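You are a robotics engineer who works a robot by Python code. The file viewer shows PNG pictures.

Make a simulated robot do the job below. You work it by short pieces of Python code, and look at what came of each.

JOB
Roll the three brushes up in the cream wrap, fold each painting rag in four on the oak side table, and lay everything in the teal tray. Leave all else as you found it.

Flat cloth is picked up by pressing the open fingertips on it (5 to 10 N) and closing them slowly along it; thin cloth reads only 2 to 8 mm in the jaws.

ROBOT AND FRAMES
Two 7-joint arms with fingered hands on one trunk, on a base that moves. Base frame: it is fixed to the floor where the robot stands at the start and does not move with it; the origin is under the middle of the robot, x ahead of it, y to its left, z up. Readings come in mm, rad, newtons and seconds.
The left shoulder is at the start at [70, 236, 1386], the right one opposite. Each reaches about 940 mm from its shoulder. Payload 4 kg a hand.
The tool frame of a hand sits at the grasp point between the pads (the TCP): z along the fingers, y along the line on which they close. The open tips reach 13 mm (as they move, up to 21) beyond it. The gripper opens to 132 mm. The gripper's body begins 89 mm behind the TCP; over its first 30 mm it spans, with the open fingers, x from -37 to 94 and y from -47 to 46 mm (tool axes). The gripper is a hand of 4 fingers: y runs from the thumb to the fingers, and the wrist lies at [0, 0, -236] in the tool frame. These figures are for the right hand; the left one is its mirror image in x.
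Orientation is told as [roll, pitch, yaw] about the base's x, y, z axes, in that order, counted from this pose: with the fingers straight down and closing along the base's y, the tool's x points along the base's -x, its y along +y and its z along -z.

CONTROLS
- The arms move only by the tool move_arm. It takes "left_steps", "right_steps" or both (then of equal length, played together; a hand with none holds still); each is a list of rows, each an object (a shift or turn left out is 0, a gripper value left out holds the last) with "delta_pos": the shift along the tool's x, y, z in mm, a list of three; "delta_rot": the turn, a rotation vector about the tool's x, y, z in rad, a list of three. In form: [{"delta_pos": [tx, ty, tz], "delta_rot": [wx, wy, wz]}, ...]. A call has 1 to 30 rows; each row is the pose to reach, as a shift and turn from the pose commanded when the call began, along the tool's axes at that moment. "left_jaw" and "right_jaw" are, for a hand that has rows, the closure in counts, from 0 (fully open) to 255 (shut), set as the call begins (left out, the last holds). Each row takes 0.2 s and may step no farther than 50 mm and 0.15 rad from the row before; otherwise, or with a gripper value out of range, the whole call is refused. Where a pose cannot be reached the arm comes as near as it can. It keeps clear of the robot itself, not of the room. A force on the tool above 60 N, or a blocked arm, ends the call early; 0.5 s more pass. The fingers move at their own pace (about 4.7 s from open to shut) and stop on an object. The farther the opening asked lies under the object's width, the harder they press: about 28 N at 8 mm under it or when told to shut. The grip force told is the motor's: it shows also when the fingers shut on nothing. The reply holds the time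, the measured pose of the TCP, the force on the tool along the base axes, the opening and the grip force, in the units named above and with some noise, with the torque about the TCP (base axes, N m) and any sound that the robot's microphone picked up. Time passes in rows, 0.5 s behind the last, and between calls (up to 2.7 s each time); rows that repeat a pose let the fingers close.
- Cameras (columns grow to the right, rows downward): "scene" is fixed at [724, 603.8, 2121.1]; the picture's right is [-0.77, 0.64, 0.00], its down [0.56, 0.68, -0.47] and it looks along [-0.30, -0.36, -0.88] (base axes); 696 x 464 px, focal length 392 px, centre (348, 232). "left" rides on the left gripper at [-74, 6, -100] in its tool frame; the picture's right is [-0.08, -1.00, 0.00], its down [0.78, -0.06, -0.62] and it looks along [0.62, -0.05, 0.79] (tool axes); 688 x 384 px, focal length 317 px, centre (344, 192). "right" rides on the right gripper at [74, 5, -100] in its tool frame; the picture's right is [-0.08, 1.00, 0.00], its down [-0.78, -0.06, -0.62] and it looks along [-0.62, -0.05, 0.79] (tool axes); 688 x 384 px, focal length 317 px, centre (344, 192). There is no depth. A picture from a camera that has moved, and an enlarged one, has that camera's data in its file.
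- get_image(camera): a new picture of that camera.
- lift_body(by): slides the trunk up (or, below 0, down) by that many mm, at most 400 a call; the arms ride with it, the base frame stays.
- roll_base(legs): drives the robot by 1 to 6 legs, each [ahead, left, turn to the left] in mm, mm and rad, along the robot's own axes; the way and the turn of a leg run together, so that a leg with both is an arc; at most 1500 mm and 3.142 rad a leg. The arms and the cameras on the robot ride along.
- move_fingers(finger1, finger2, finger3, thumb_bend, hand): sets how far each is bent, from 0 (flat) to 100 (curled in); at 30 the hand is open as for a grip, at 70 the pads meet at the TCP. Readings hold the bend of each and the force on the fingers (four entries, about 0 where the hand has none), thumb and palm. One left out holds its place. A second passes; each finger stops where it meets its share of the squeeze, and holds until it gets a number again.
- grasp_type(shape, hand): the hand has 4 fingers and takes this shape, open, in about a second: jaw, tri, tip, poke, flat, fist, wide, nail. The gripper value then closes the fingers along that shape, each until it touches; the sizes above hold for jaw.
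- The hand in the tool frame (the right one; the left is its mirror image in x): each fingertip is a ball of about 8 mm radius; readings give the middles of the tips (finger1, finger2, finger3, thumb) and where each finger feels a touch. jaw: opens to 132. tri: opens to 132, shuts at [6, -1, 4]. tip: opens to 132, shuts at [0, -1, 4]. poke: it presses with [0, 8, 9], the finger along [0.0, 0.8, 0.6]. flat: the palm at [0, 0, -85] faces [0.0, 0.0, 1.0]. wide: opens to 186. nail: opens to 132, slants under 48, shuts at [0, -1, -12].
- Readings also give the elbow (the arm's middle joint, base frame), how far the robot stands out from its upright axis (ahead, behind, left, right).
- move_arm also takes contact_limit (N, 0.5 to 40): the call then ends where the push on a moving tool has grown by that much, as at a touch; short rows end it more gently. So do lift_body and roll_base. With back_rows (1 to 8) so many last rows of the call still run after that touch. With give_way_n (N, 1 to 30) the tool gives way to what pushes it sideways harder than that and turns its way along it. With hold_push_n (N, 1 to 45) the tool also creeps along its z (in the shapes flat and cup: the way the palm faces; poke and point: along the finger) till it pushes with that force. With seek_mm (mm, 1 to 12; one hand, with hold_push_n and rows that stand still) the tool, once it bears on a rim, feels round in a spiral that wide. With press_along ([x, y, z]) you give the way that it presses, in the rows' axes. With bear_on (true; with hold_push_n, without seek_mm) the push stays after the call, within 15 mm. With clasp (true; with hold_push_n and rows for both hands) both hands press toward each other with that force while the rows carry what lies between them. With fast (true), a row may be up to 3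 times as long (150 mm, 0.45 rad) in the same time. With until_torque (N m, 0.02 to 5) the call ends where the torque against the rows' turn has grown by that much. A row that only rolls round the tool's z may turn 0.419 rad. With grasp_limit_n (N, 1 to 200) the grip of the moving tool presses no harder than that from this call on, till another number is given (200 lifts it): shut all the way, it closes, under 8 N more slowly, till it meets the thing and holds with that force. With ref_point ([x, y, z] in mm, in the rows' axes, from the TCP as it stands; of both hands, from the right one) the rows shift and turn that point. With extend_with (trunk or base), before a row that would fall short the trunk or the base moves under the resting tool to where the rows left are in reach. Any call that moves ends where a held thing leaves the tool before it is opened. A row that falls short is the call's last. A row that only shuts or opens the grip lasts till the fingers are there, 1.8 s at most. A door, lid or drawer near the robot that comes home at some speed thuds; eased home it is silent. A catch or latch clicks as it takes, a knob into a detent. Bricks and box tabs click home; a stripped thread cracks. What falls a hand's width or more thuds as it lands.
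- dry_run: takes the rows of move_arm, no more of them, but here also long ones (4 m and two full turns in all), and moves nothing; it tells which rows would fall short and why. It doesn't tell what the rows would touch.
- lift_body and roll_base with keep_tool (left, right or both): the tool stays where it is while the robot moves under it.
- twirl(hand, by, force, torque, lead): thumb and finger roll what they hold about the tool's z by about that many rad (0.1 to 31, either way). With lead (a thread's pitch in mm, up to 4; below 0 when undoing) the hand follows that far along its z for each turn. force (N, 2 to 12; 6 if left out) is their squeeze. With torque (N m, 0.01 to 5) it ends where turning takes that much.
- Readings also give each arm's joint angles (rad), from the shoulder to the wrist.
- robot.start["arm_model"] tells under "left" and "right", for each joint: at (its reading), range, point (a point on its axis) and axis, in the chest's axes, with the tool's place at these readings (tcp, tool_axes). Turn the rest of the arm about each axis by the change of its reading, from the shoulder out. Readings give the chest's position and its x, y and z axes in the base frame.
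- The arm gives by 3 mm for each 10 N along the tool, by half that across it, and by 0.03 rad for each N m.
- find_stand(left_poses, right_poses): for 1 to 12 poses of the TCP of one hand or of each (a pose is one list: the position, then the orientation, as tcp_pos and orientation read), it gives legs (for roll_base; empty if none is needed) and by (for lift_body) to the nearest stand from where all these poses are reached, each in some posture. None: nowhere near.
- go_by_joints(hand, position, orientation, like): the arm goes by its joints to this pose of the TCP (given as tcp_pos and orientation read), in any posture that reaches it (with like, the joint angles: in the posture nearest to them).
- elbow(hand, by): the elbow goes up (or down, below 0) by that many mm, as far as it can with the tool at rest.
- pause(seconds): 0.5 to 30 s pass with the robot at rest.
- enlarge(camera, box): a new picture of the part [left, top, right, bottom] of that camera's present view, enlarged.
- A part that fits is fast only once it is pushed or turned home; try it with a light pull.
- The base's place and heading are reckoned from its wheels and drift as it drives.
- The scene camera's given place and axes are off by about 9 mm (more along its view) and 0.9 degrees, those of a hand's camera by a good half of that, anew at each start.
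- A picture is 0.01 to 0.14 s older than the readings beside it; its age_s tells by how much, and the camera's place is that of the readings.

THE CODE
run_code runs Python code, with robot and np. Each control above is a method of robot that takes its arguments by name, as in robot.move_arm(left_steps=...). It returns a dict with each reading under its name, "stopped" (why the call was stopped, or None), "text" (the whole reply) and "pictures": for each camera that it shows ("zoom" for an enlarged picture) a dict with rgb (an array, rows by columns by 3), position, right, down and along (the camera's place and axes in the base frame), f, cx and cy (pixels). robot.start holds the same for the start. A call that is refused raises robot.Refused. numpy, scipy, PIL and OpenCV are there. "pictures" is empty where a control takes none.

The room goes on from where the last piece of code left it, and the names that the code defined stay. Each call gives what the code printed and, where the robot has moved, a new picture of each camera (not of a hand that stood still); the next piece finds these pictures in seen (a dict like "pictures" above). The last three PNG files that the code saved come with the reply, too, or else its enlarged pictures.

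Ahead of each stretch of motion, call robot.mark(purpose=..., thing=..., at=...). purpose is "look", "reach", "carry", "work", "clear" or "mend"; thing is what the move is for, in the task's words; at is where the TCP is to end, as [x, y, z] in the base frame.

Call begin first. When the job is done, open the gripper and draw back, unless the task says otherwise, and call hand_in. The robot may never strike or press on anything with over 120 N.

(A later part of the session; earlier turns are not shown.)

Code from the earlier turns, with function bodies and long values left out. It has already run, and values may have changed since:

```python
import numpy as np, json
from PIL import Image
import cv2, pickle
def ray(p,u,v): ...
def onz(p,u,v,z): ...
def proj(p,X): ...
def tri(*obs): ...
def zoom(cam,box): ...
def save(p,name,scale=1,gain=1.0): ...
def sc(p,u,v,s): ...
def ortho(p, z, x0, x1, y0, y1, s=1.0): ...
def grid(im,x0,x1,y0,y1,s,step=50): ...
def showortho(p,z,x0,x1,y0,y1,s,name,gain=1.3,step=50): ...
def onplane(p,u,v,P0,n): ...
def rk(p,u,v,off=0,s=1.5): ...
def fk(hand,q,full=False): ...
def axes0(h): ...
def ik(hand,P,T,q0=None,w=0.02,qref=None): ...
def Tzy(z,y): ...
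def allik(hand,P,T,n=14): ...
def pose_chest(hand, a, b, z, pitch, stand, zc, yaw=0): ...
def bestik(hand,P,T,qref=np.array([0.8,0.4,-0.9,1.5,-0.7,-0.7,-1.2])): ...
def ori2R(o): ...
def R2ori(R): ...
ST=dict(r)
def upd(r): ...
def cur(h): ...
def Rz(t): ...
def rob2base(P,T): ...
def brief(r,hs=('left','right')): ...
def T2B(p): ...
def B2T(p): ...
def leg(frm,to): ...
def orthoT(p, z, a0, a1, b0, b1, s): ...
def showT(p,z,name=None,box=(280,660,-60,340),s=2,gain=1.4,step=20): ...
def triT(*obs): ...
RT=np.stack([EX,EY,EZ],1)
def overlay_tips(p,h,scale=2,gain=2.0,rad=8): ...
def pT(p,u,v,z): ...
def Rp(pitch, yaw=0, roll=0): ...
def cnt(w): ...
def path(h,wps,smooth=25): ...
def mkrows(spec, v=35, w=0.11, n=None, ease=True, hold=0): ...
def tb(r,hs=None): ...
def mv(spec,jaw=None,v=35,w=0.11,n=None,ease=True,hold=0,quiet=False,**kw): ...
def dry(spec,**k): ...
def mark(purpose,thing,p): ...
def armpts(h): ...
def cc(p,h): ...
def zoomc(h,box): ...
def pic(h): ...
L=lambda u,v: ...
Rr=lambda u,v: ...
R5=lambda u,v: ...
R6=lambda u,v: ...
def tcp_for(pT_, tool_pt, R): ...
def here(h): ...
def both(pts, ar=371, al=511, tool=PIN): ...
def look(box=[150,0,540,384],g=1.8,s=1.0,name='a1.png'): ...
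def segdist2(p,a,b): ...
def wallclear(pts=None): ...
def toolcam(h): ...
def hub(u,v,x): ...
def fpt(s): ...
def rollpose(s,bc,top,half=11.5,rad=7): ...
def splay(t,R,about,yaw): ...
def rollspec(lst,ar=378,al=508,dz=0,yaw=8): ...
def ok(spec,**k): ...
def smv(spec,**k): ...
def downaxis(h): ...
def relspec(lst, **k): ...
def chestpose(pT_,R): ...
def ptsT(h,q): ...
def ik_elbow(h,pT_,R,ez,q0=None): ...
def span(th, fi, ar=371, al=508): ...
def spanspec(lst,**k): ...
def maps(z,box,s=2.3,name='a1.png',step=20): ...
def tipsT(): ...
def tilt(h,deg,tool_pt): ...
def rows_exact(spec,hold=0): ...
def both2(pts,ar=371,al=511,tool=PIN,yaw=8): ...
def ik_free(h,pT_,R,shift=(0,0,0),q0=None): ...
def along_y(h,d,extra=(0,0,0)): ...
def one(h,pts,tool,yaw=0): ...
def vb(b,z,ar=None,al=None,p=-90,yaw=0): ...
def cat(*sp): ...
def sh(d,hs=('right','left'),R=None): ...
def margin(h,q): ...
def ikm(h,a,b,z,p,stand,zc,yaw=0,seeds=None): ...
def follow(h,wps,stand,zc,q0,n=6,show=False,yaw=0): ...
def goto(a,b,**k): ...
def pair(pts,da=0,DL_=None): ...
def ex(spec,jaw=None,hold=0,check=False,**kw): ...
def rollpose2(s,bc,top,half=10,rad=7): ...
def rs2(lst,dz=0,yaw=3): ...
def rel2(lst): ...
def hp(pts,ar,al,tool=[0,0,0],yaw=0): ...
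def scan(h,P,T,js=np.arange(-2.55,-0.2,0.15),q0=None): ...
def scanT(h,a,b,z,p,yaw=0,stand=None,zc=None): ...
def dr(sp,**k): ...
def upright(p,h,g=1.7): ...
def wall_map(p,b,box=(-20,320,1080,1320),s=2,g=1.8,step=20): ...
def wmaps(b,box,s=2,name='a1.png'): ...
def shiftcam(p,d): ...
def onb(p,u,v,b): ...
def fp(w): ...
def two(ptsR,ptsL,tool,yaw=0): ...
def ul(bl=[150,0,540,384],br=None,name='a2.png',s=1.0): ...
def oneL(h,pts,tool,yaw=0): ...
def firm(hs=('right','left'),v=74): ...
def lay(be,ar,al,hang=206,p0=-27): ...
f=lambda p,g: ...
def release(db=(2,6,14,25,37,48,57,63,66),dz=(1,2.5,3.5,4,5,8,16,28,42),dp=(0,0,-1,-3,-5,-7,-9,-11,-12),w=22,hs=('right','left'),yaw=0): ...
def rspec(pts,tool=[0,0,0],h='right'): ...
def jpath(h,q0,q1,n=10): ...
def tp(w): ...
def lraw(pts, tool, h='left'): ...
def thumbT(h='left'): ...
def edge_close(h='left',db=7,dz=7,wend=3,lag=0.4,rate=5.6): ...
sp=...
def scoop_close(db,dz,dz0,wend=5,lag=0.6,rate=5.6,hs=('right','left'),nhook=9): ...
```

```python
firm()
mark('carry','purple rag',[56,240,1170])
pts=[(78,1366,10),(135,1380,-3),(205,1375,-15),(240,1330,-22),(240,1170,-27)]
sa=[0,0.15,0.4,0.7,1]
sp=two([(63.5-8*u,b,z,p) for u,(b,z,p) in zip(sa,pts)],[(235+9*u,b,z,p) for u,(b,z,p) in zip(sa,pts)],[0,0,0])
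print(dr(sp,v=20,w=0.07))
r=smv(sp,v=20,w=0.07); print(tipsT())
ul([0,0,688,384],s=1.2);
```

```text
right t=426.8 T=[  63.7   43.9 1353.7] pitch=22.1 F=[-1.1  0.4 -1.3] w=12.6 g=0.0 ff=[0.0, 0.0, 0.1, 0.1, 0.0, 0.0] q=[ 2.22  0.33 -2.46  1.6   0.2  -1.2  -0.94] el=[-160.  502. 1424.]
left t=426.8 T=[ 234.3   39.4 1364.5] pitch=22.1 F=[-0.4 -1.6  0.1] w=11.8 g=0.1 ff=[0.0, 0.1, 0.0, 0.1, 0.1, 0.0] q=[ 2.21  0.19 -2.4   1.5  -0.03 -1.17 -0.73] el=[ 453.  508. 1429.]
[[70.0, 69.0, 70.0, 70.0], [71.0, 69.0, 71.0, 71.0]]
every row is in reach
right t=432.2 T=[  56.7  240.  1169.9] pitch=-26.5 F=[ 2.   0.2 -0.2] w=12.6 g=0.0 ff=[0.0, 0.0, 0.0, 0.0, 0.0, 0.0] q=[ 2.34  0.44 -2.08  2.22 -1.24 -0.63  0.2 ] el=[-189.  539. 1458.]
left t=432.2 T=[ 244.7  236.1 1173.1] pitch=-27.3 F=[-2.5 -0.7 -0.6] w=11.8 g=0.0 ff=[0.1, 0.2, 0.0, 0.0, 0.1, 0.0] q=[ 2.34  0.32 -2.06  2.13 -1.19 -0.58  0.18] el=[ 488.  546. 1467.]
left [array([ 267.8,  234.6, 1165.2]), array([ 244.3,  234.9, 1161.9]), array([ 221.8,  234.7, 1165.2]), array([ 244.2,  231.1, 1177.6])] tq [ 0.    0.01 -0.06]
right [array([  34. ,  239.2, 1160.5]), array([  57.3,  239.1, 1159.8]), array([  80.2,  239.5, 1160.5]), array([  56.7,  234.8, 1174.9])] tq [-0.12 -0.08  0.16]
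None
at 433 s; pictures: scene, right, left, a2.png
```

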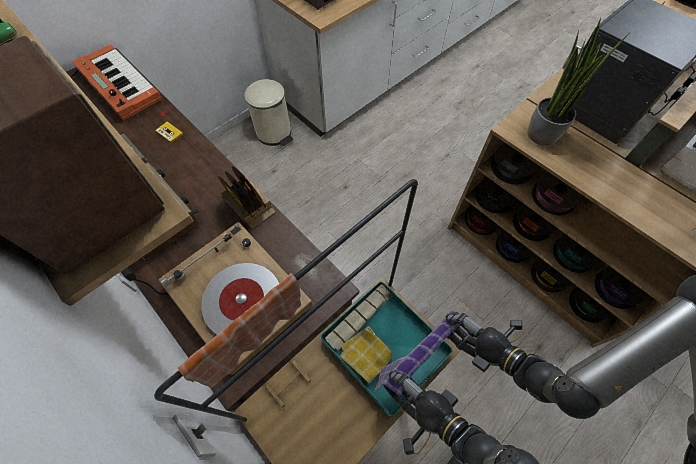

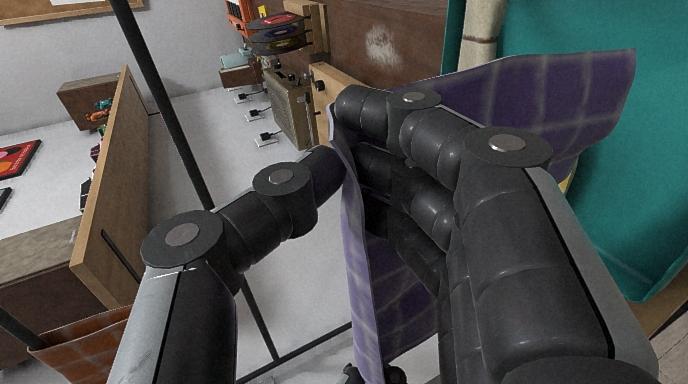

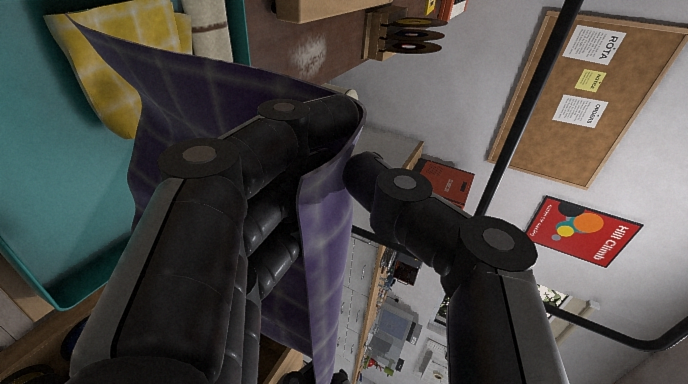

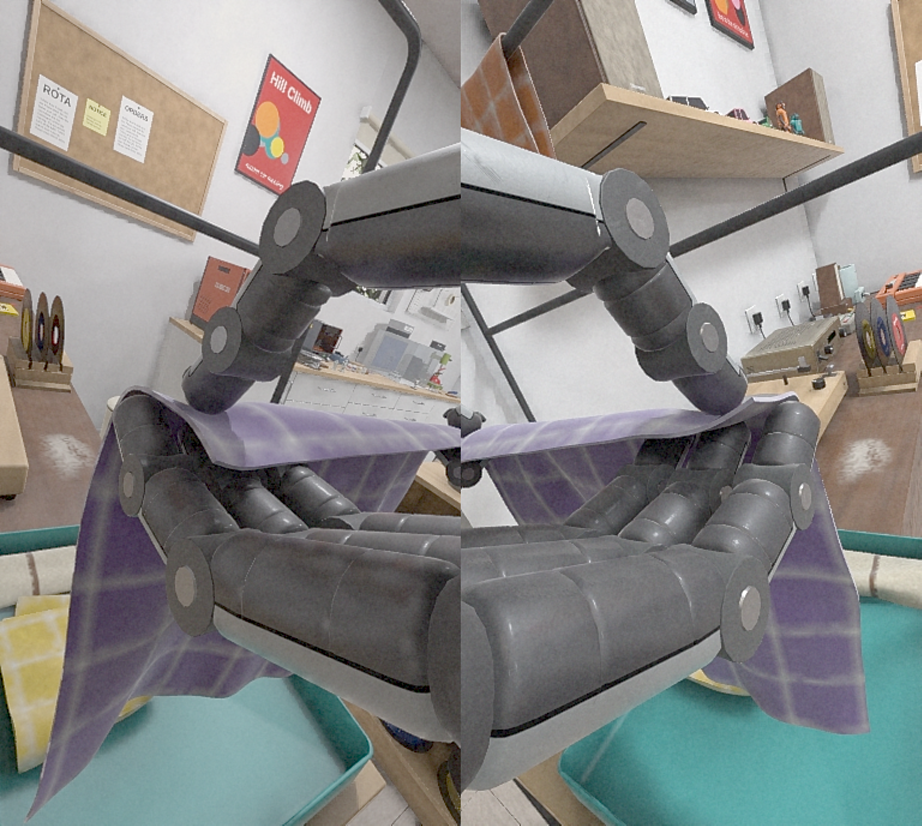

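```python
mark('carry','purple rag',[360,240,1170])
b0=B2T(ST['robot x, y, heading'][:2]+[0])
r=goto(b0[0]+302,b0[1])
mark('work','purple rag',[360,140,945])
pts=[(285,1120,-33),(302,1096,-36),(288,1075,-36),(235,1055,-36),(140,945,-40)]
sp=two([(360,b,z,p) for b,z,p in pts],[(544,b,z,p) for b,z,p in pts],[0,0,0])
print(dr(sp,v=16,w=0.07))
ul([0,0,688,384],s=1.2);
```

```text
left t=435.1 T=[ 536.8  237.3 1173.6] pitch=-27.3 F=[-2.3 -1.  -0.3] w=11.8 g=0.0 ff=[0.0, 0.1, 0.1, 0.0, 0.0, 0.1] q=[ 2.34  0.32 -2.06  2.13 -1.19 -0.58  0.18] el=[ 784.  548. 1467.]
right t=435.1 T=[ 348.9  240.9 1169.5] pitch=-26.9 F=[ 1.7  0.2 -0.1] w=12.6 g=0.1 ff=[0.1, 0.0, 0.0, 0.1, 0.0, 0.1] q=[ 2.34  0.45 -2.07  2.22 -1.24 -0.62  0.19] el=[ 105.  541. 1457.]
base [457. 860.   0.] -1.509
every row is in reach
at 436 s; pictures: scene, right, left, a2.png
```

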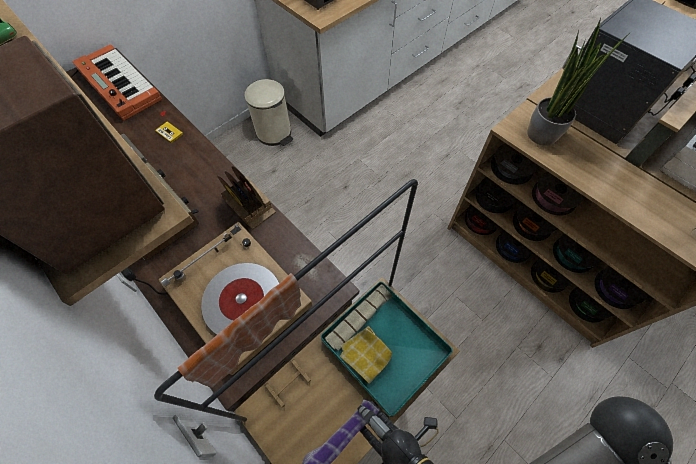

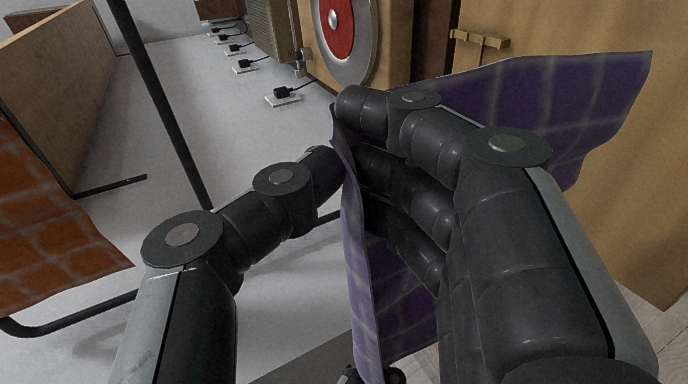

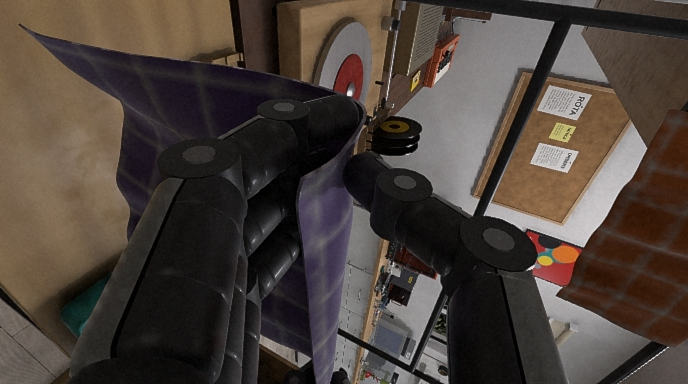

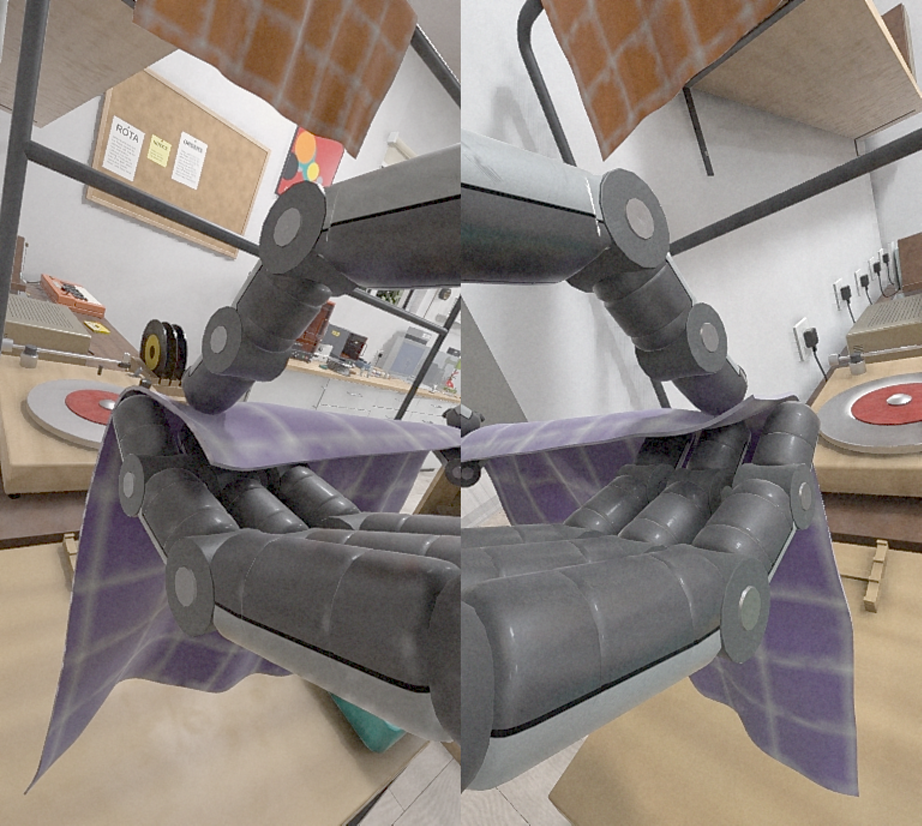

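```python
a=ul([270,60,420,260],br=[280,60,430,260],s=1.5)
s=zoom('scene',[290,385,400,464]); showT(s,1170-28,name='a3.png',box=(300,600,160,320),s=3.5,gain=1.8,step=10);
```

```text
at 437 s; pictures: a2.png, a3.png
```

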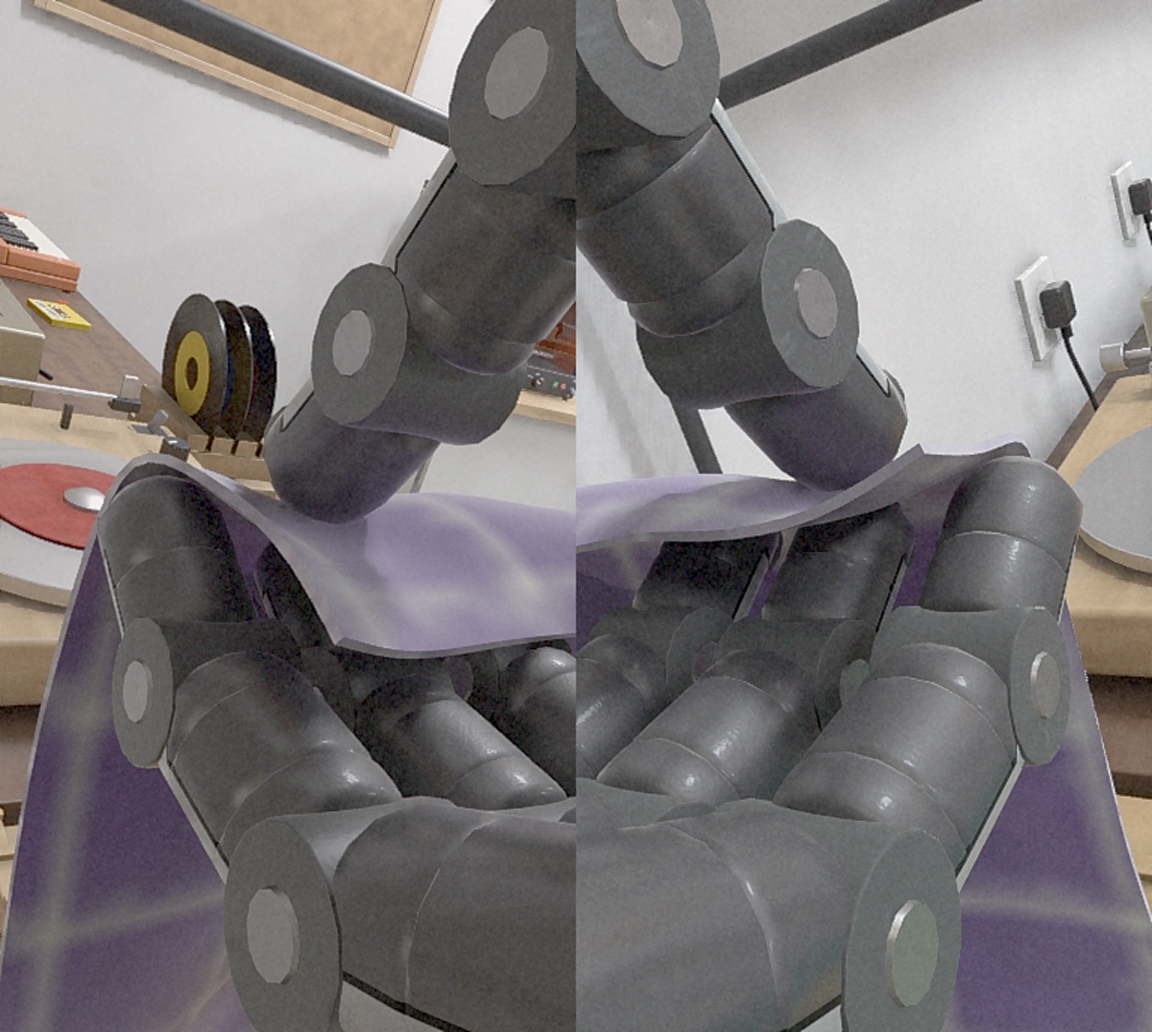

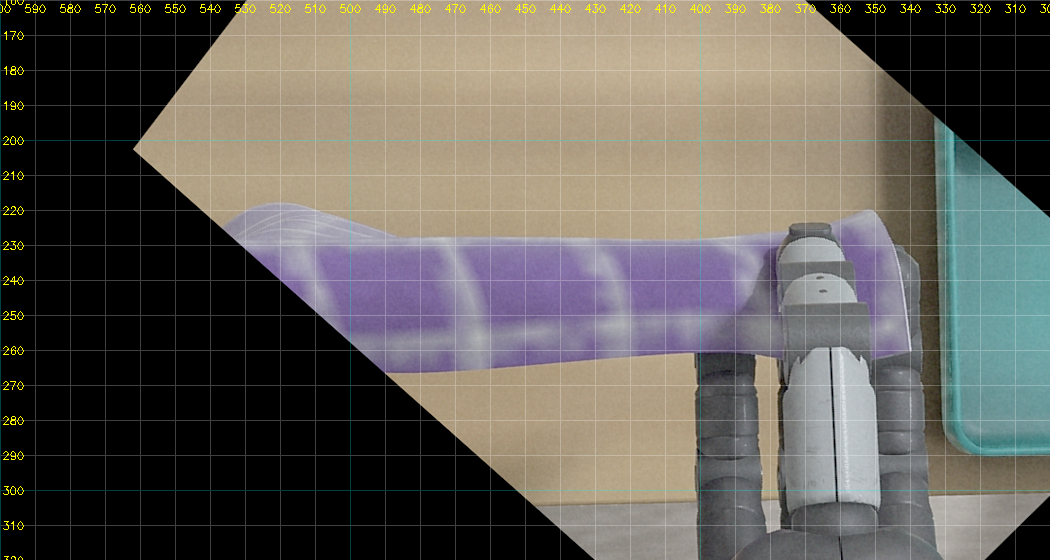

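```python
sp=two([(360,b,z+5,p) for b,z,p in pts],[(543,b,z-2,p) for b,z,p in pts],[0,0,0])
r=smv(sp,v=16,w=0.07); print(wallclear())
s=zoom('scene',[260,370,400,464]); showT(s,826,name='a3.png',box=(290,620,80,330),s=2.5,gain=1.7)
ul([0,0,688,384],s=1.2); maps(864,(300,610,60,300),s=2.2);
```

```text
right t=442.3 T=[362.1 139.1 949.2] pitch=-39.7 F=[-0.4  0.1  0.2] w=12.6 g=0.1 ff=[0.0, 0.0, 0.0, 0.0, 0.0, 0.0] q=[ 1.85  0.37 -2.2   1.7  -0.78 -0.66 -0.3 ] el=[ 132.  460. 1317.]
left t=442.3 T=[545.1 133.6 945.3] pitch=-40.1 F=[-0.1 -0.8 -0.6] w=11.8 g=0.1 ff=[0.1, 0.0, 0.0, 0.1, 0.0, 0.1] q=[ 1.81  0.28 -2.16  1.61 -0.78 -0.63 -0.34] el=[ 776.  466. 1306.]
97.6
at 443 s; pictures: scene, right, left, a3.png, a2.png, a1.png
```

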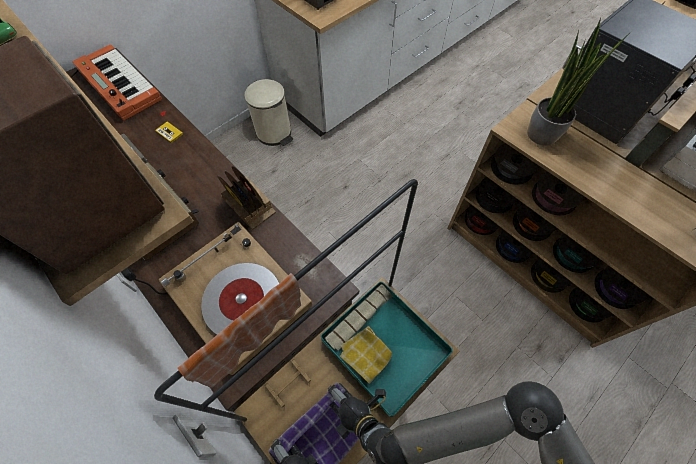

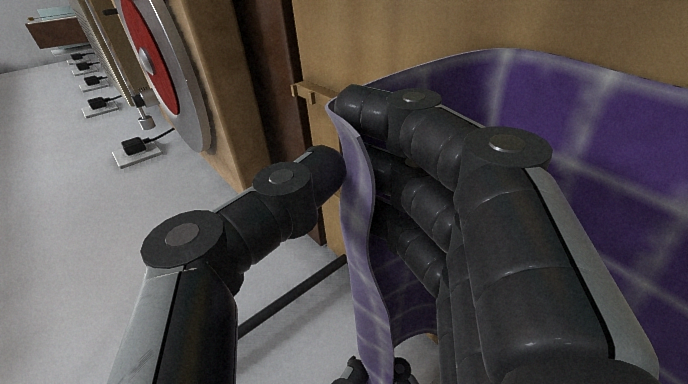

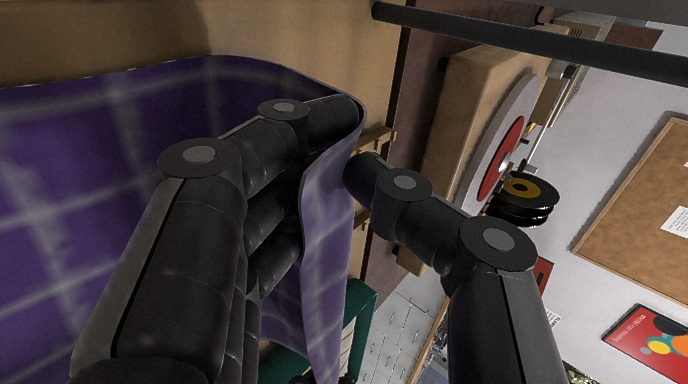

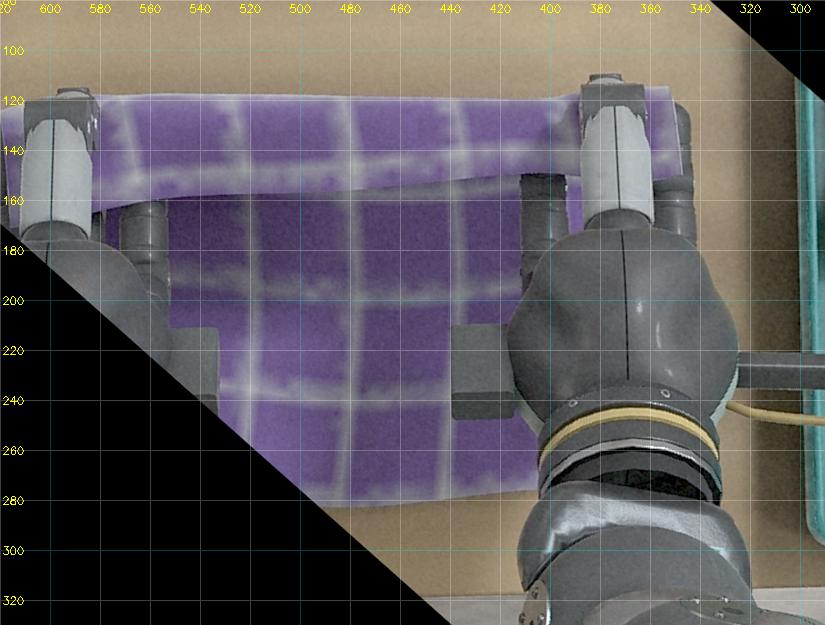

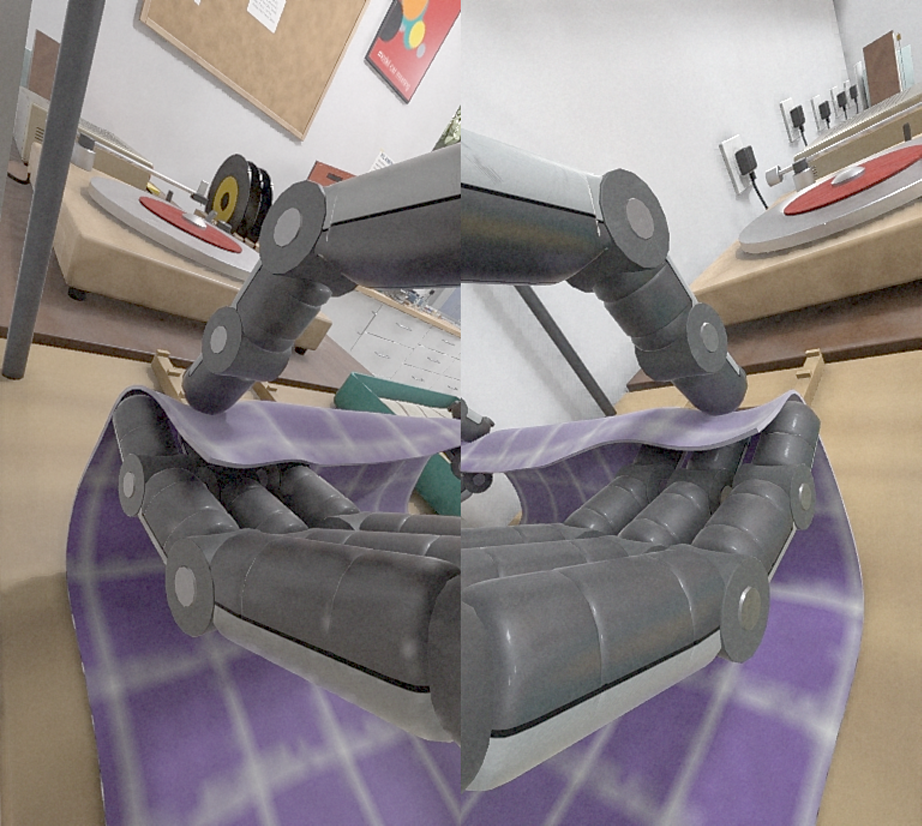

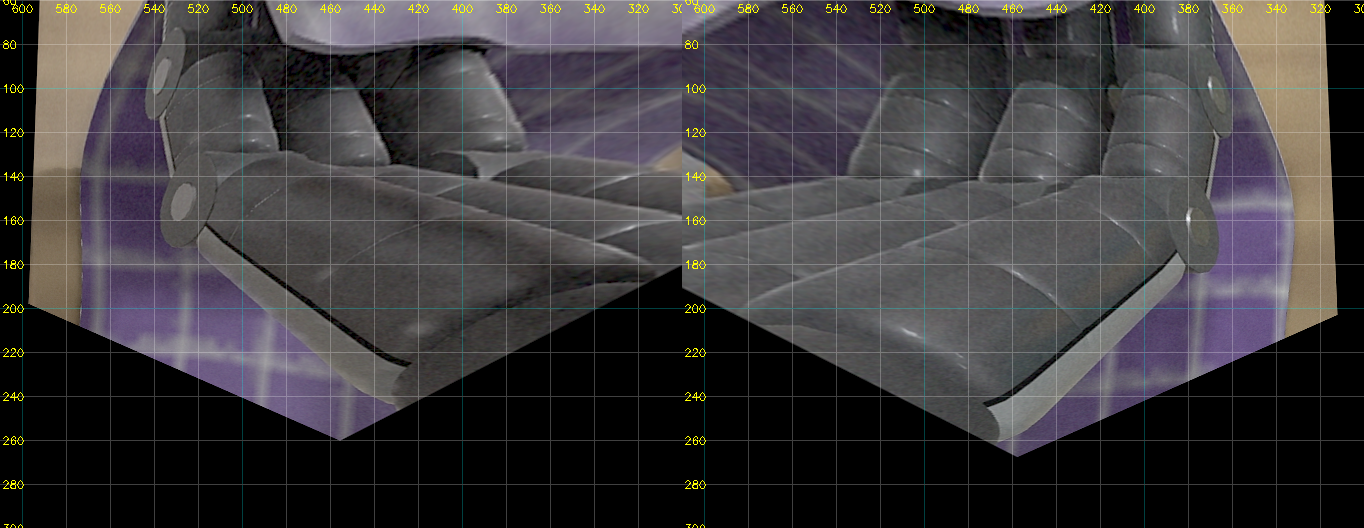

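```python
mark('work','purple rag',[362,241,893])
sp=two([(361.5,143,934,-41),(361.5,172,922,-44),(362,212,904,-48),(362,240,893,-50)],[(545,135,931,-41),(545,157,919,-44),(545,193,903,-48),(545,217,893,-50)],[0,0,0])
r=smv(sp,v=11,w=0.07)
s=zoom('scene',[260,370,400,464]); showT(s,830,name='a3.png',box=(290,620,80,330),s=2.5,gain=1.7)
maps(866,(300,610,100,320),s=2.2);
```

```text
right t=445.6 T=[362.  240.  893.9] pitch=-50.1 F=[-0.4  0.   0.3] w=12.6 g=0.0 ff=[0.1, 0.0, 0.0, 0.1, 0.0, 0.1] q=[ 1.77  0.42 -2.13  1.9  -0.97 -0.67 -0.15] el=[ 115.  460. 1291.]
left t=445.6 T=[544.1 212.9 895.6] pitch=-49.7 F=[-0.  -0.6 -0.5] w=11.8 g=0.1 ff=[0.1, 0.0, 0.0, 0.1, 0.0, 0.1] q=[ 1.78  0.31 -2.14  1.76 -0.89 -0.6  -0.22] el=[ 786.  467. 1295.]
at 446 s; pictures: scene, right, left, a3.png, a1.png
```

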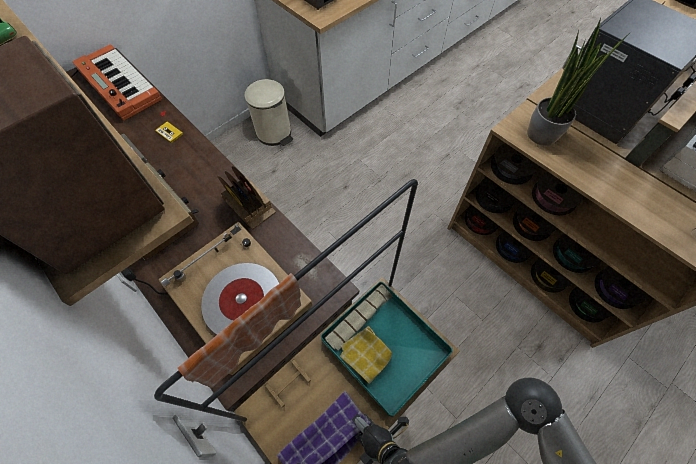

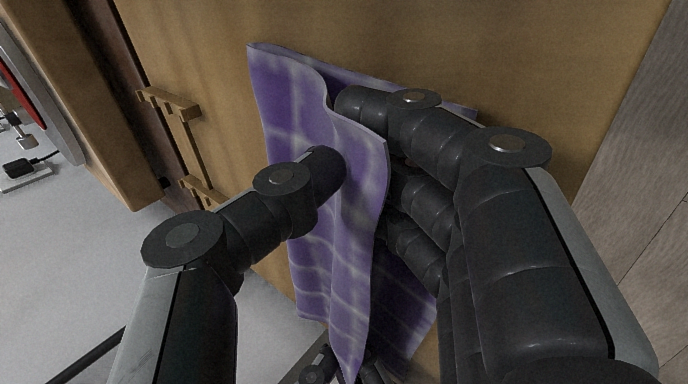

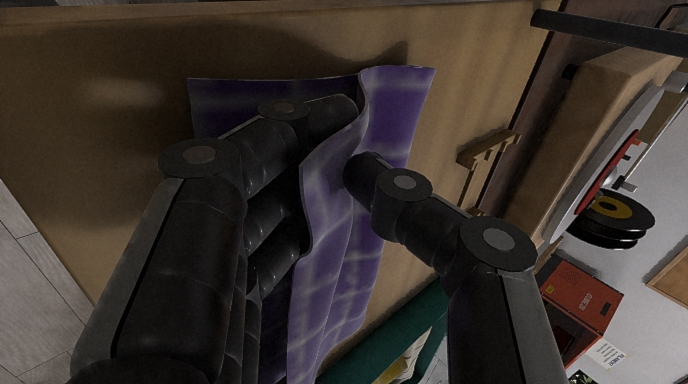

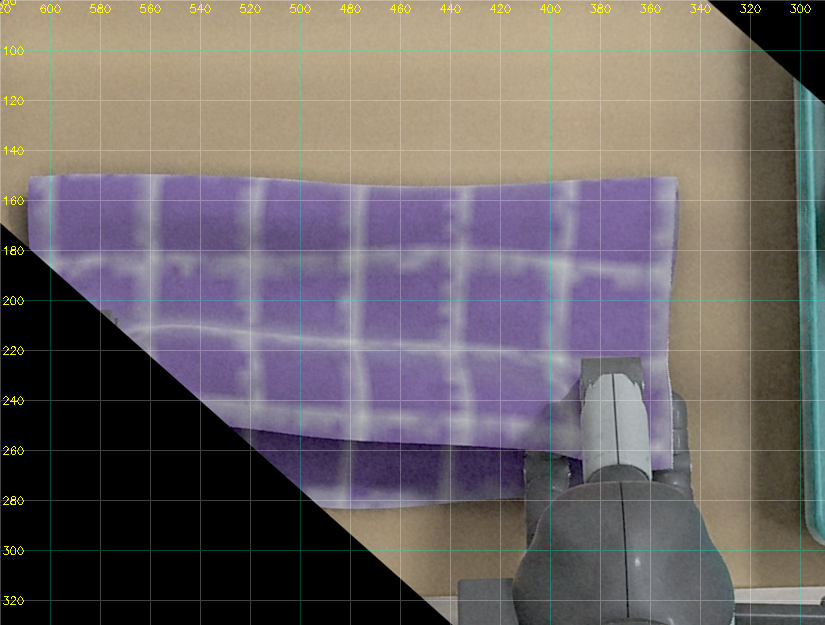

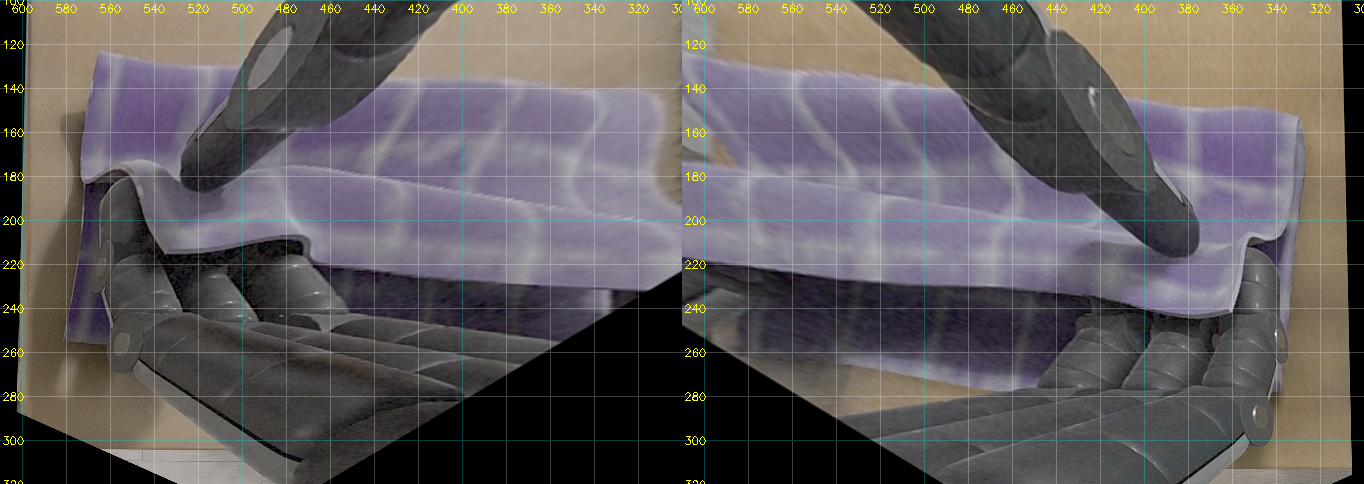

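```python
mark('clear','purple rag',[362,305,935])
r=release(db=(2,6,14,25,37,48,57,63),dz=(1,2.5,3.5,4,5,9,20,36),dp=(0,0,-1,-3,-5,-7,-9,-11))
s=zoom('scene',[260,370,400,464]); showT(s,830,name='a3.png',box=(290,620,80,330),s=2.5,gain=1.7)
maps(867,(300,610,100,320),s=2.2);
```

```text
right t=447.7 T=[361.9 303.  930.7] pitch=-61.3 F=[-0.3  0.1  0.5] w=22.2 g=0.1 ff=[0.0, 0.1, 0.1, 0.0, 0.0, 0.0] q=[ 1.86  0.46 -2.02  2.04 -1.17 -0.41 -0.01] el=[ 104.  471. 1323.]
left t=447.7 T=[544.4 276.8 931.8] pitch=-60.9 F=[ 0.5 -0.6 -0.4] w=22.9 g=0.0 ff=[0.0, 0.1, 0.0, 0.0, 0.0, 0.0] q=[ 1.86  0.35 -2.03  1.9  -1.11 -0.36 -0.08] el=[ 798.  476. 1326.]
at 448 s; pictures: scene, right, left, a3.png, a1.png
```

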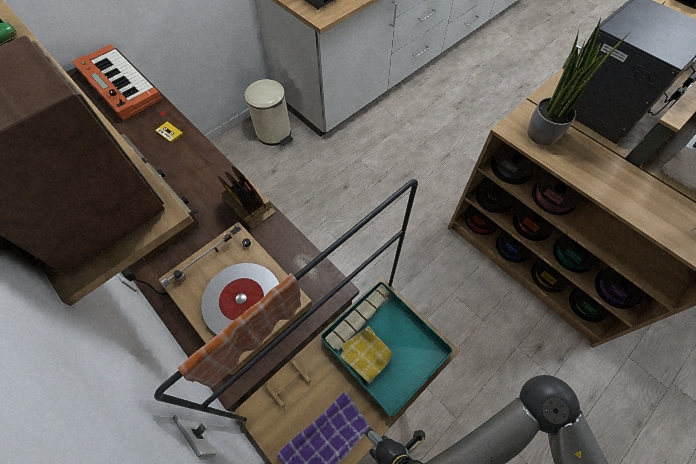

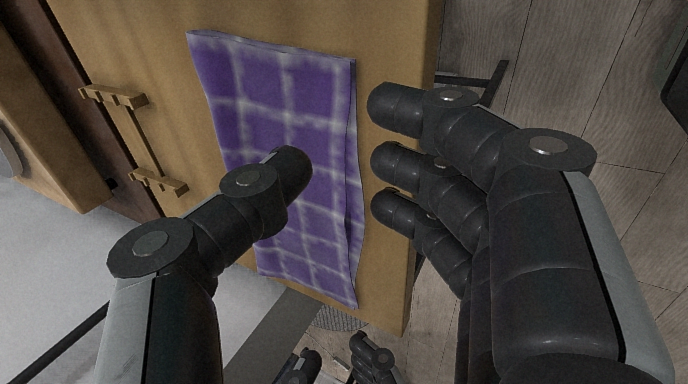

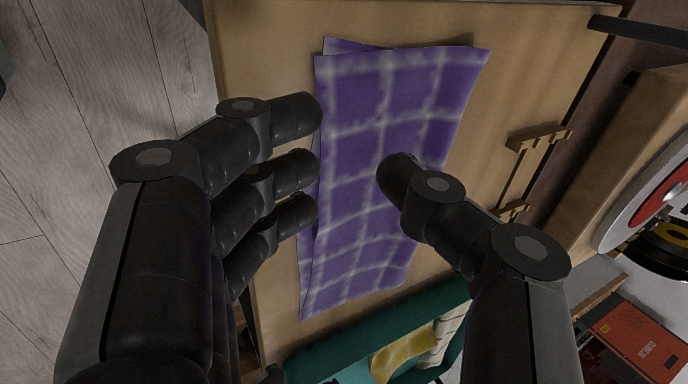

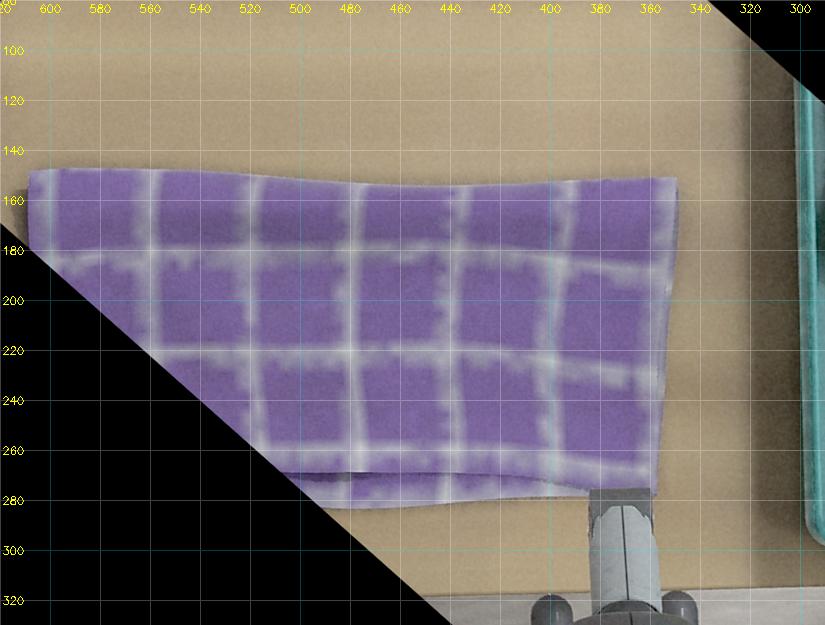

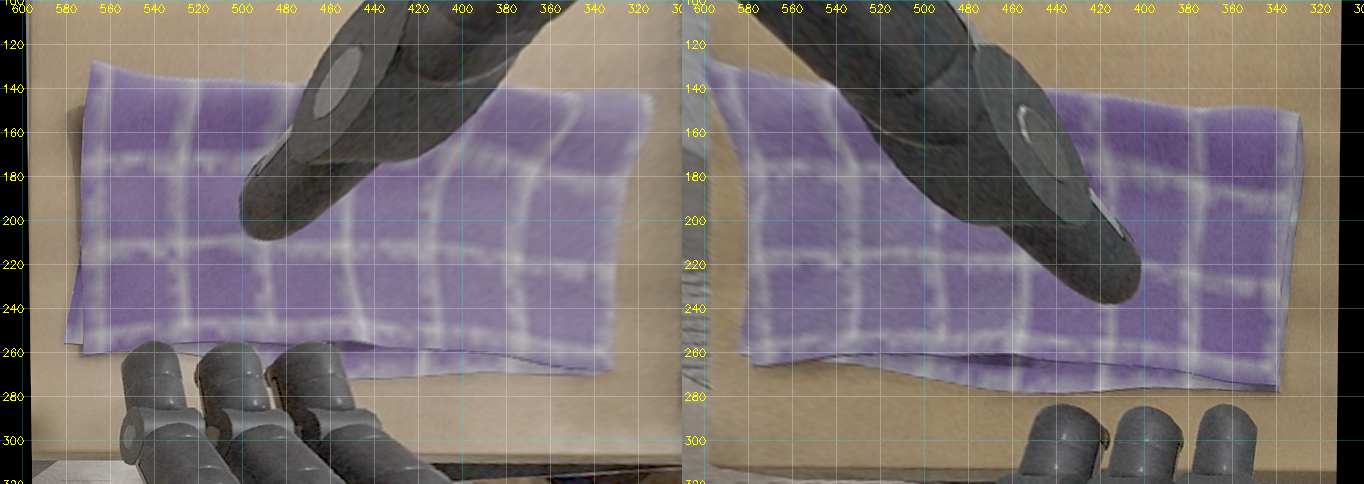

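```python
mark('reach','purple rag',[457,211,876])
y=-94.5
sp=rspec([(395,255,945,-72,y*.3),(440,220,930,-85,y*.75),(457.5,211,900,-90.8,y)]); sp.update(rspec([(590,310,955,-58,0),(635,335,975,-50,0),(655,340,985,-46,0)],h='left'))
full=cat(sp,{'left':[sp['left'][-1]]*4,'right':rspec([(457.5,211,874,-90.8,y),(457.5,211,990,-90.8,y),(455,140,1000,-72,0),(455,287,889,-50,0)])['right']})
print(dr(full,v=45,w=0.2))
r=smv(sp,v=25,w=0.12,jaw={'right':48}); print(tipsT())
maps(867,(300,610,100,320),s=2.2);
```

```text
every row is in reach
right t=452.1 T=[457.4 210.3 899.3] pitch=-90.1 F=[-0.1 -0.4  0.2] w=47.4 g=0.1 ff=[0.0, 0.0, 0.1, 0.0, 0.0, 0.1] q=[ 1.68 -0.07 -2.02  0.82 -1.29  0.4   1.03] el=[ 287.  446. 1268.]
left t=452.1 T=[654.2 335.3 987.5] pitch=-46.1 F=[-0.  -0.4 -0.6] w=22.9 g=0.0 ff=[0.1, 0.1, 0.0, 0.0, 0.0, 0.0] q=[ 2.02  0.71 -2.13  2.39 -1.16 -0.72 -0.  ] el=[ 909.  546. 1349.]
left [array([677. , 345.9, 970.3]), array([654.3, 345.8, 970.5]), array([631.3, 345.5, 970.8]), array([653.9, 317.6, 999.7])] tq [-0.01  0.01 -0.02]
right [array([491.2, 230.1, 895.1]), array([489.8, 207.6, 895. ]), array([487.2, 184.6, 894.6]), array([425.5, 212.6, 895.4])] tq [ 0.06 -0.    0.  ]
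None
at 452 s; pictures: scene, right, left, a1.png
```

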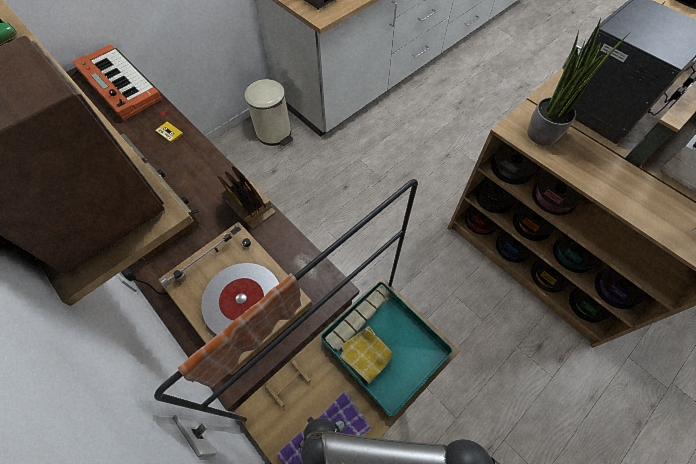

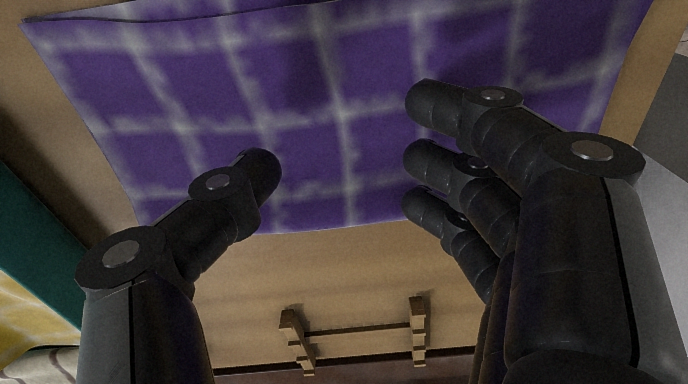

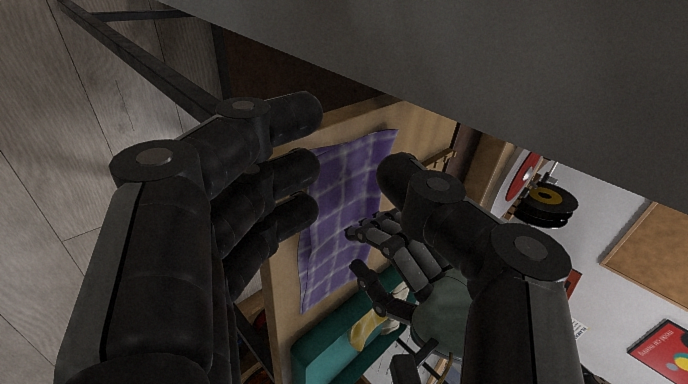

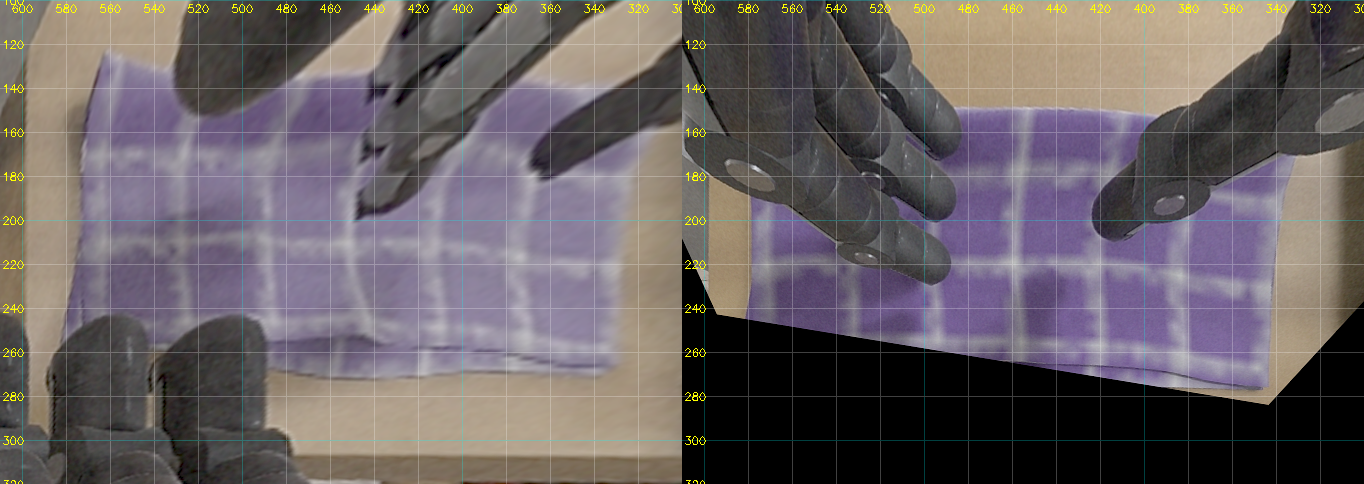

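```python
R_=Rp(-90.8,-94.5)
r=mv({'right':[([460,211.5,886],R_),([460.5,211.5,869],R_)]},v=6,contact_limit=3)
mark('work','purple rag',[460,212,874])
r=mv({'right':[here('right')]},n=3,hold_push_n=7); print(tipsT())
```

```text
STOPPED: stopped in row 7 (right hand): the force on the tool changed by as much as was asked; the commanded pose now lies on the row's line, as far along as the tool got
right t=454.2 T=[460.  211.8 873.3] pitch=-89.8 F=[ 0.2 -0.2  1.6] w=48.1 g=0.0 ff=[0.0, 0.0, 0.0, 0.0, 0.0, 0.0] q=[ 1.64 -0.08 -2.03  0.8  -1.25  0.37  1.03] el=[ 288.  445. 1252.]
right t=455.4 T=[459.7 211.8 872.9] pitch=-89.9 F=[ 0.3 -0.2  7.1] w=48.5 g=0.0 ff=[0.0, 0.0, 0.1, 0.1, 0.0, 0.1] q=[ 1.64 -0.08 -2.03  0.8  -1.25  0.37  1.03] el=[ 289.  445. 1251.]
left [array([677.2, 346.3, 970.3]), array([654.5, 346.2, 970.5]), array([631.5, 345.9, 970.8]), array([654.1, 318. , 999.7])] tq [ 0.01  0.04 -0.06]
right [array([493.4, 231.7, 868.7]), array([492.2, 209.3, 868.7]), array([489.7, 186.2, 868.4]), array([426. , 213.7, 868.1])] tq [ 0.13 -0.17  0.01]
None
at 455 s; pictures: scene, right
```

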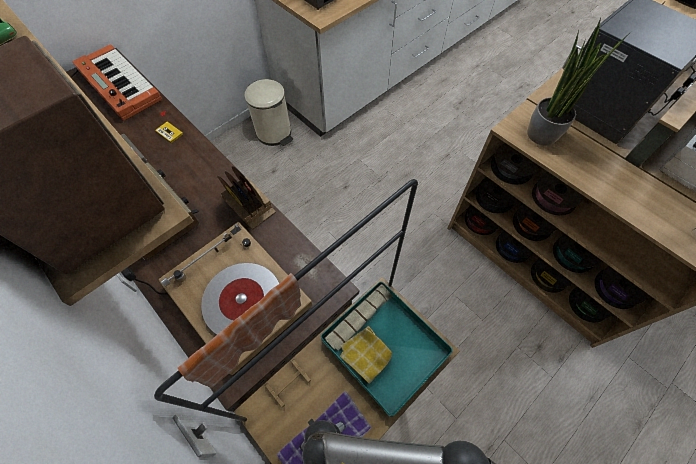

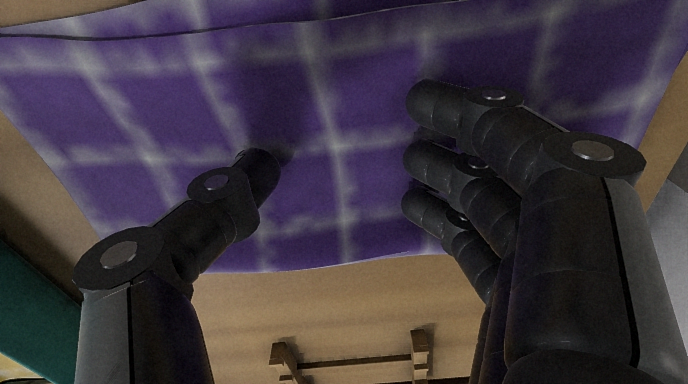

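```python
import inspect
ps=robot.get_image(camera='scene')['pictures']['scene']
Image.fromarray(cv2.resize(ps['rgb'],None,fx=2,fy=2,interpolation=cv2.INTER_CUBIC)).save('a1.png')
pr=pic('right')
Image.fromarray(upright(pr,'right')).save('a2.png')
```

```text
at 455 s; pictures: a1.png, a2.png
```

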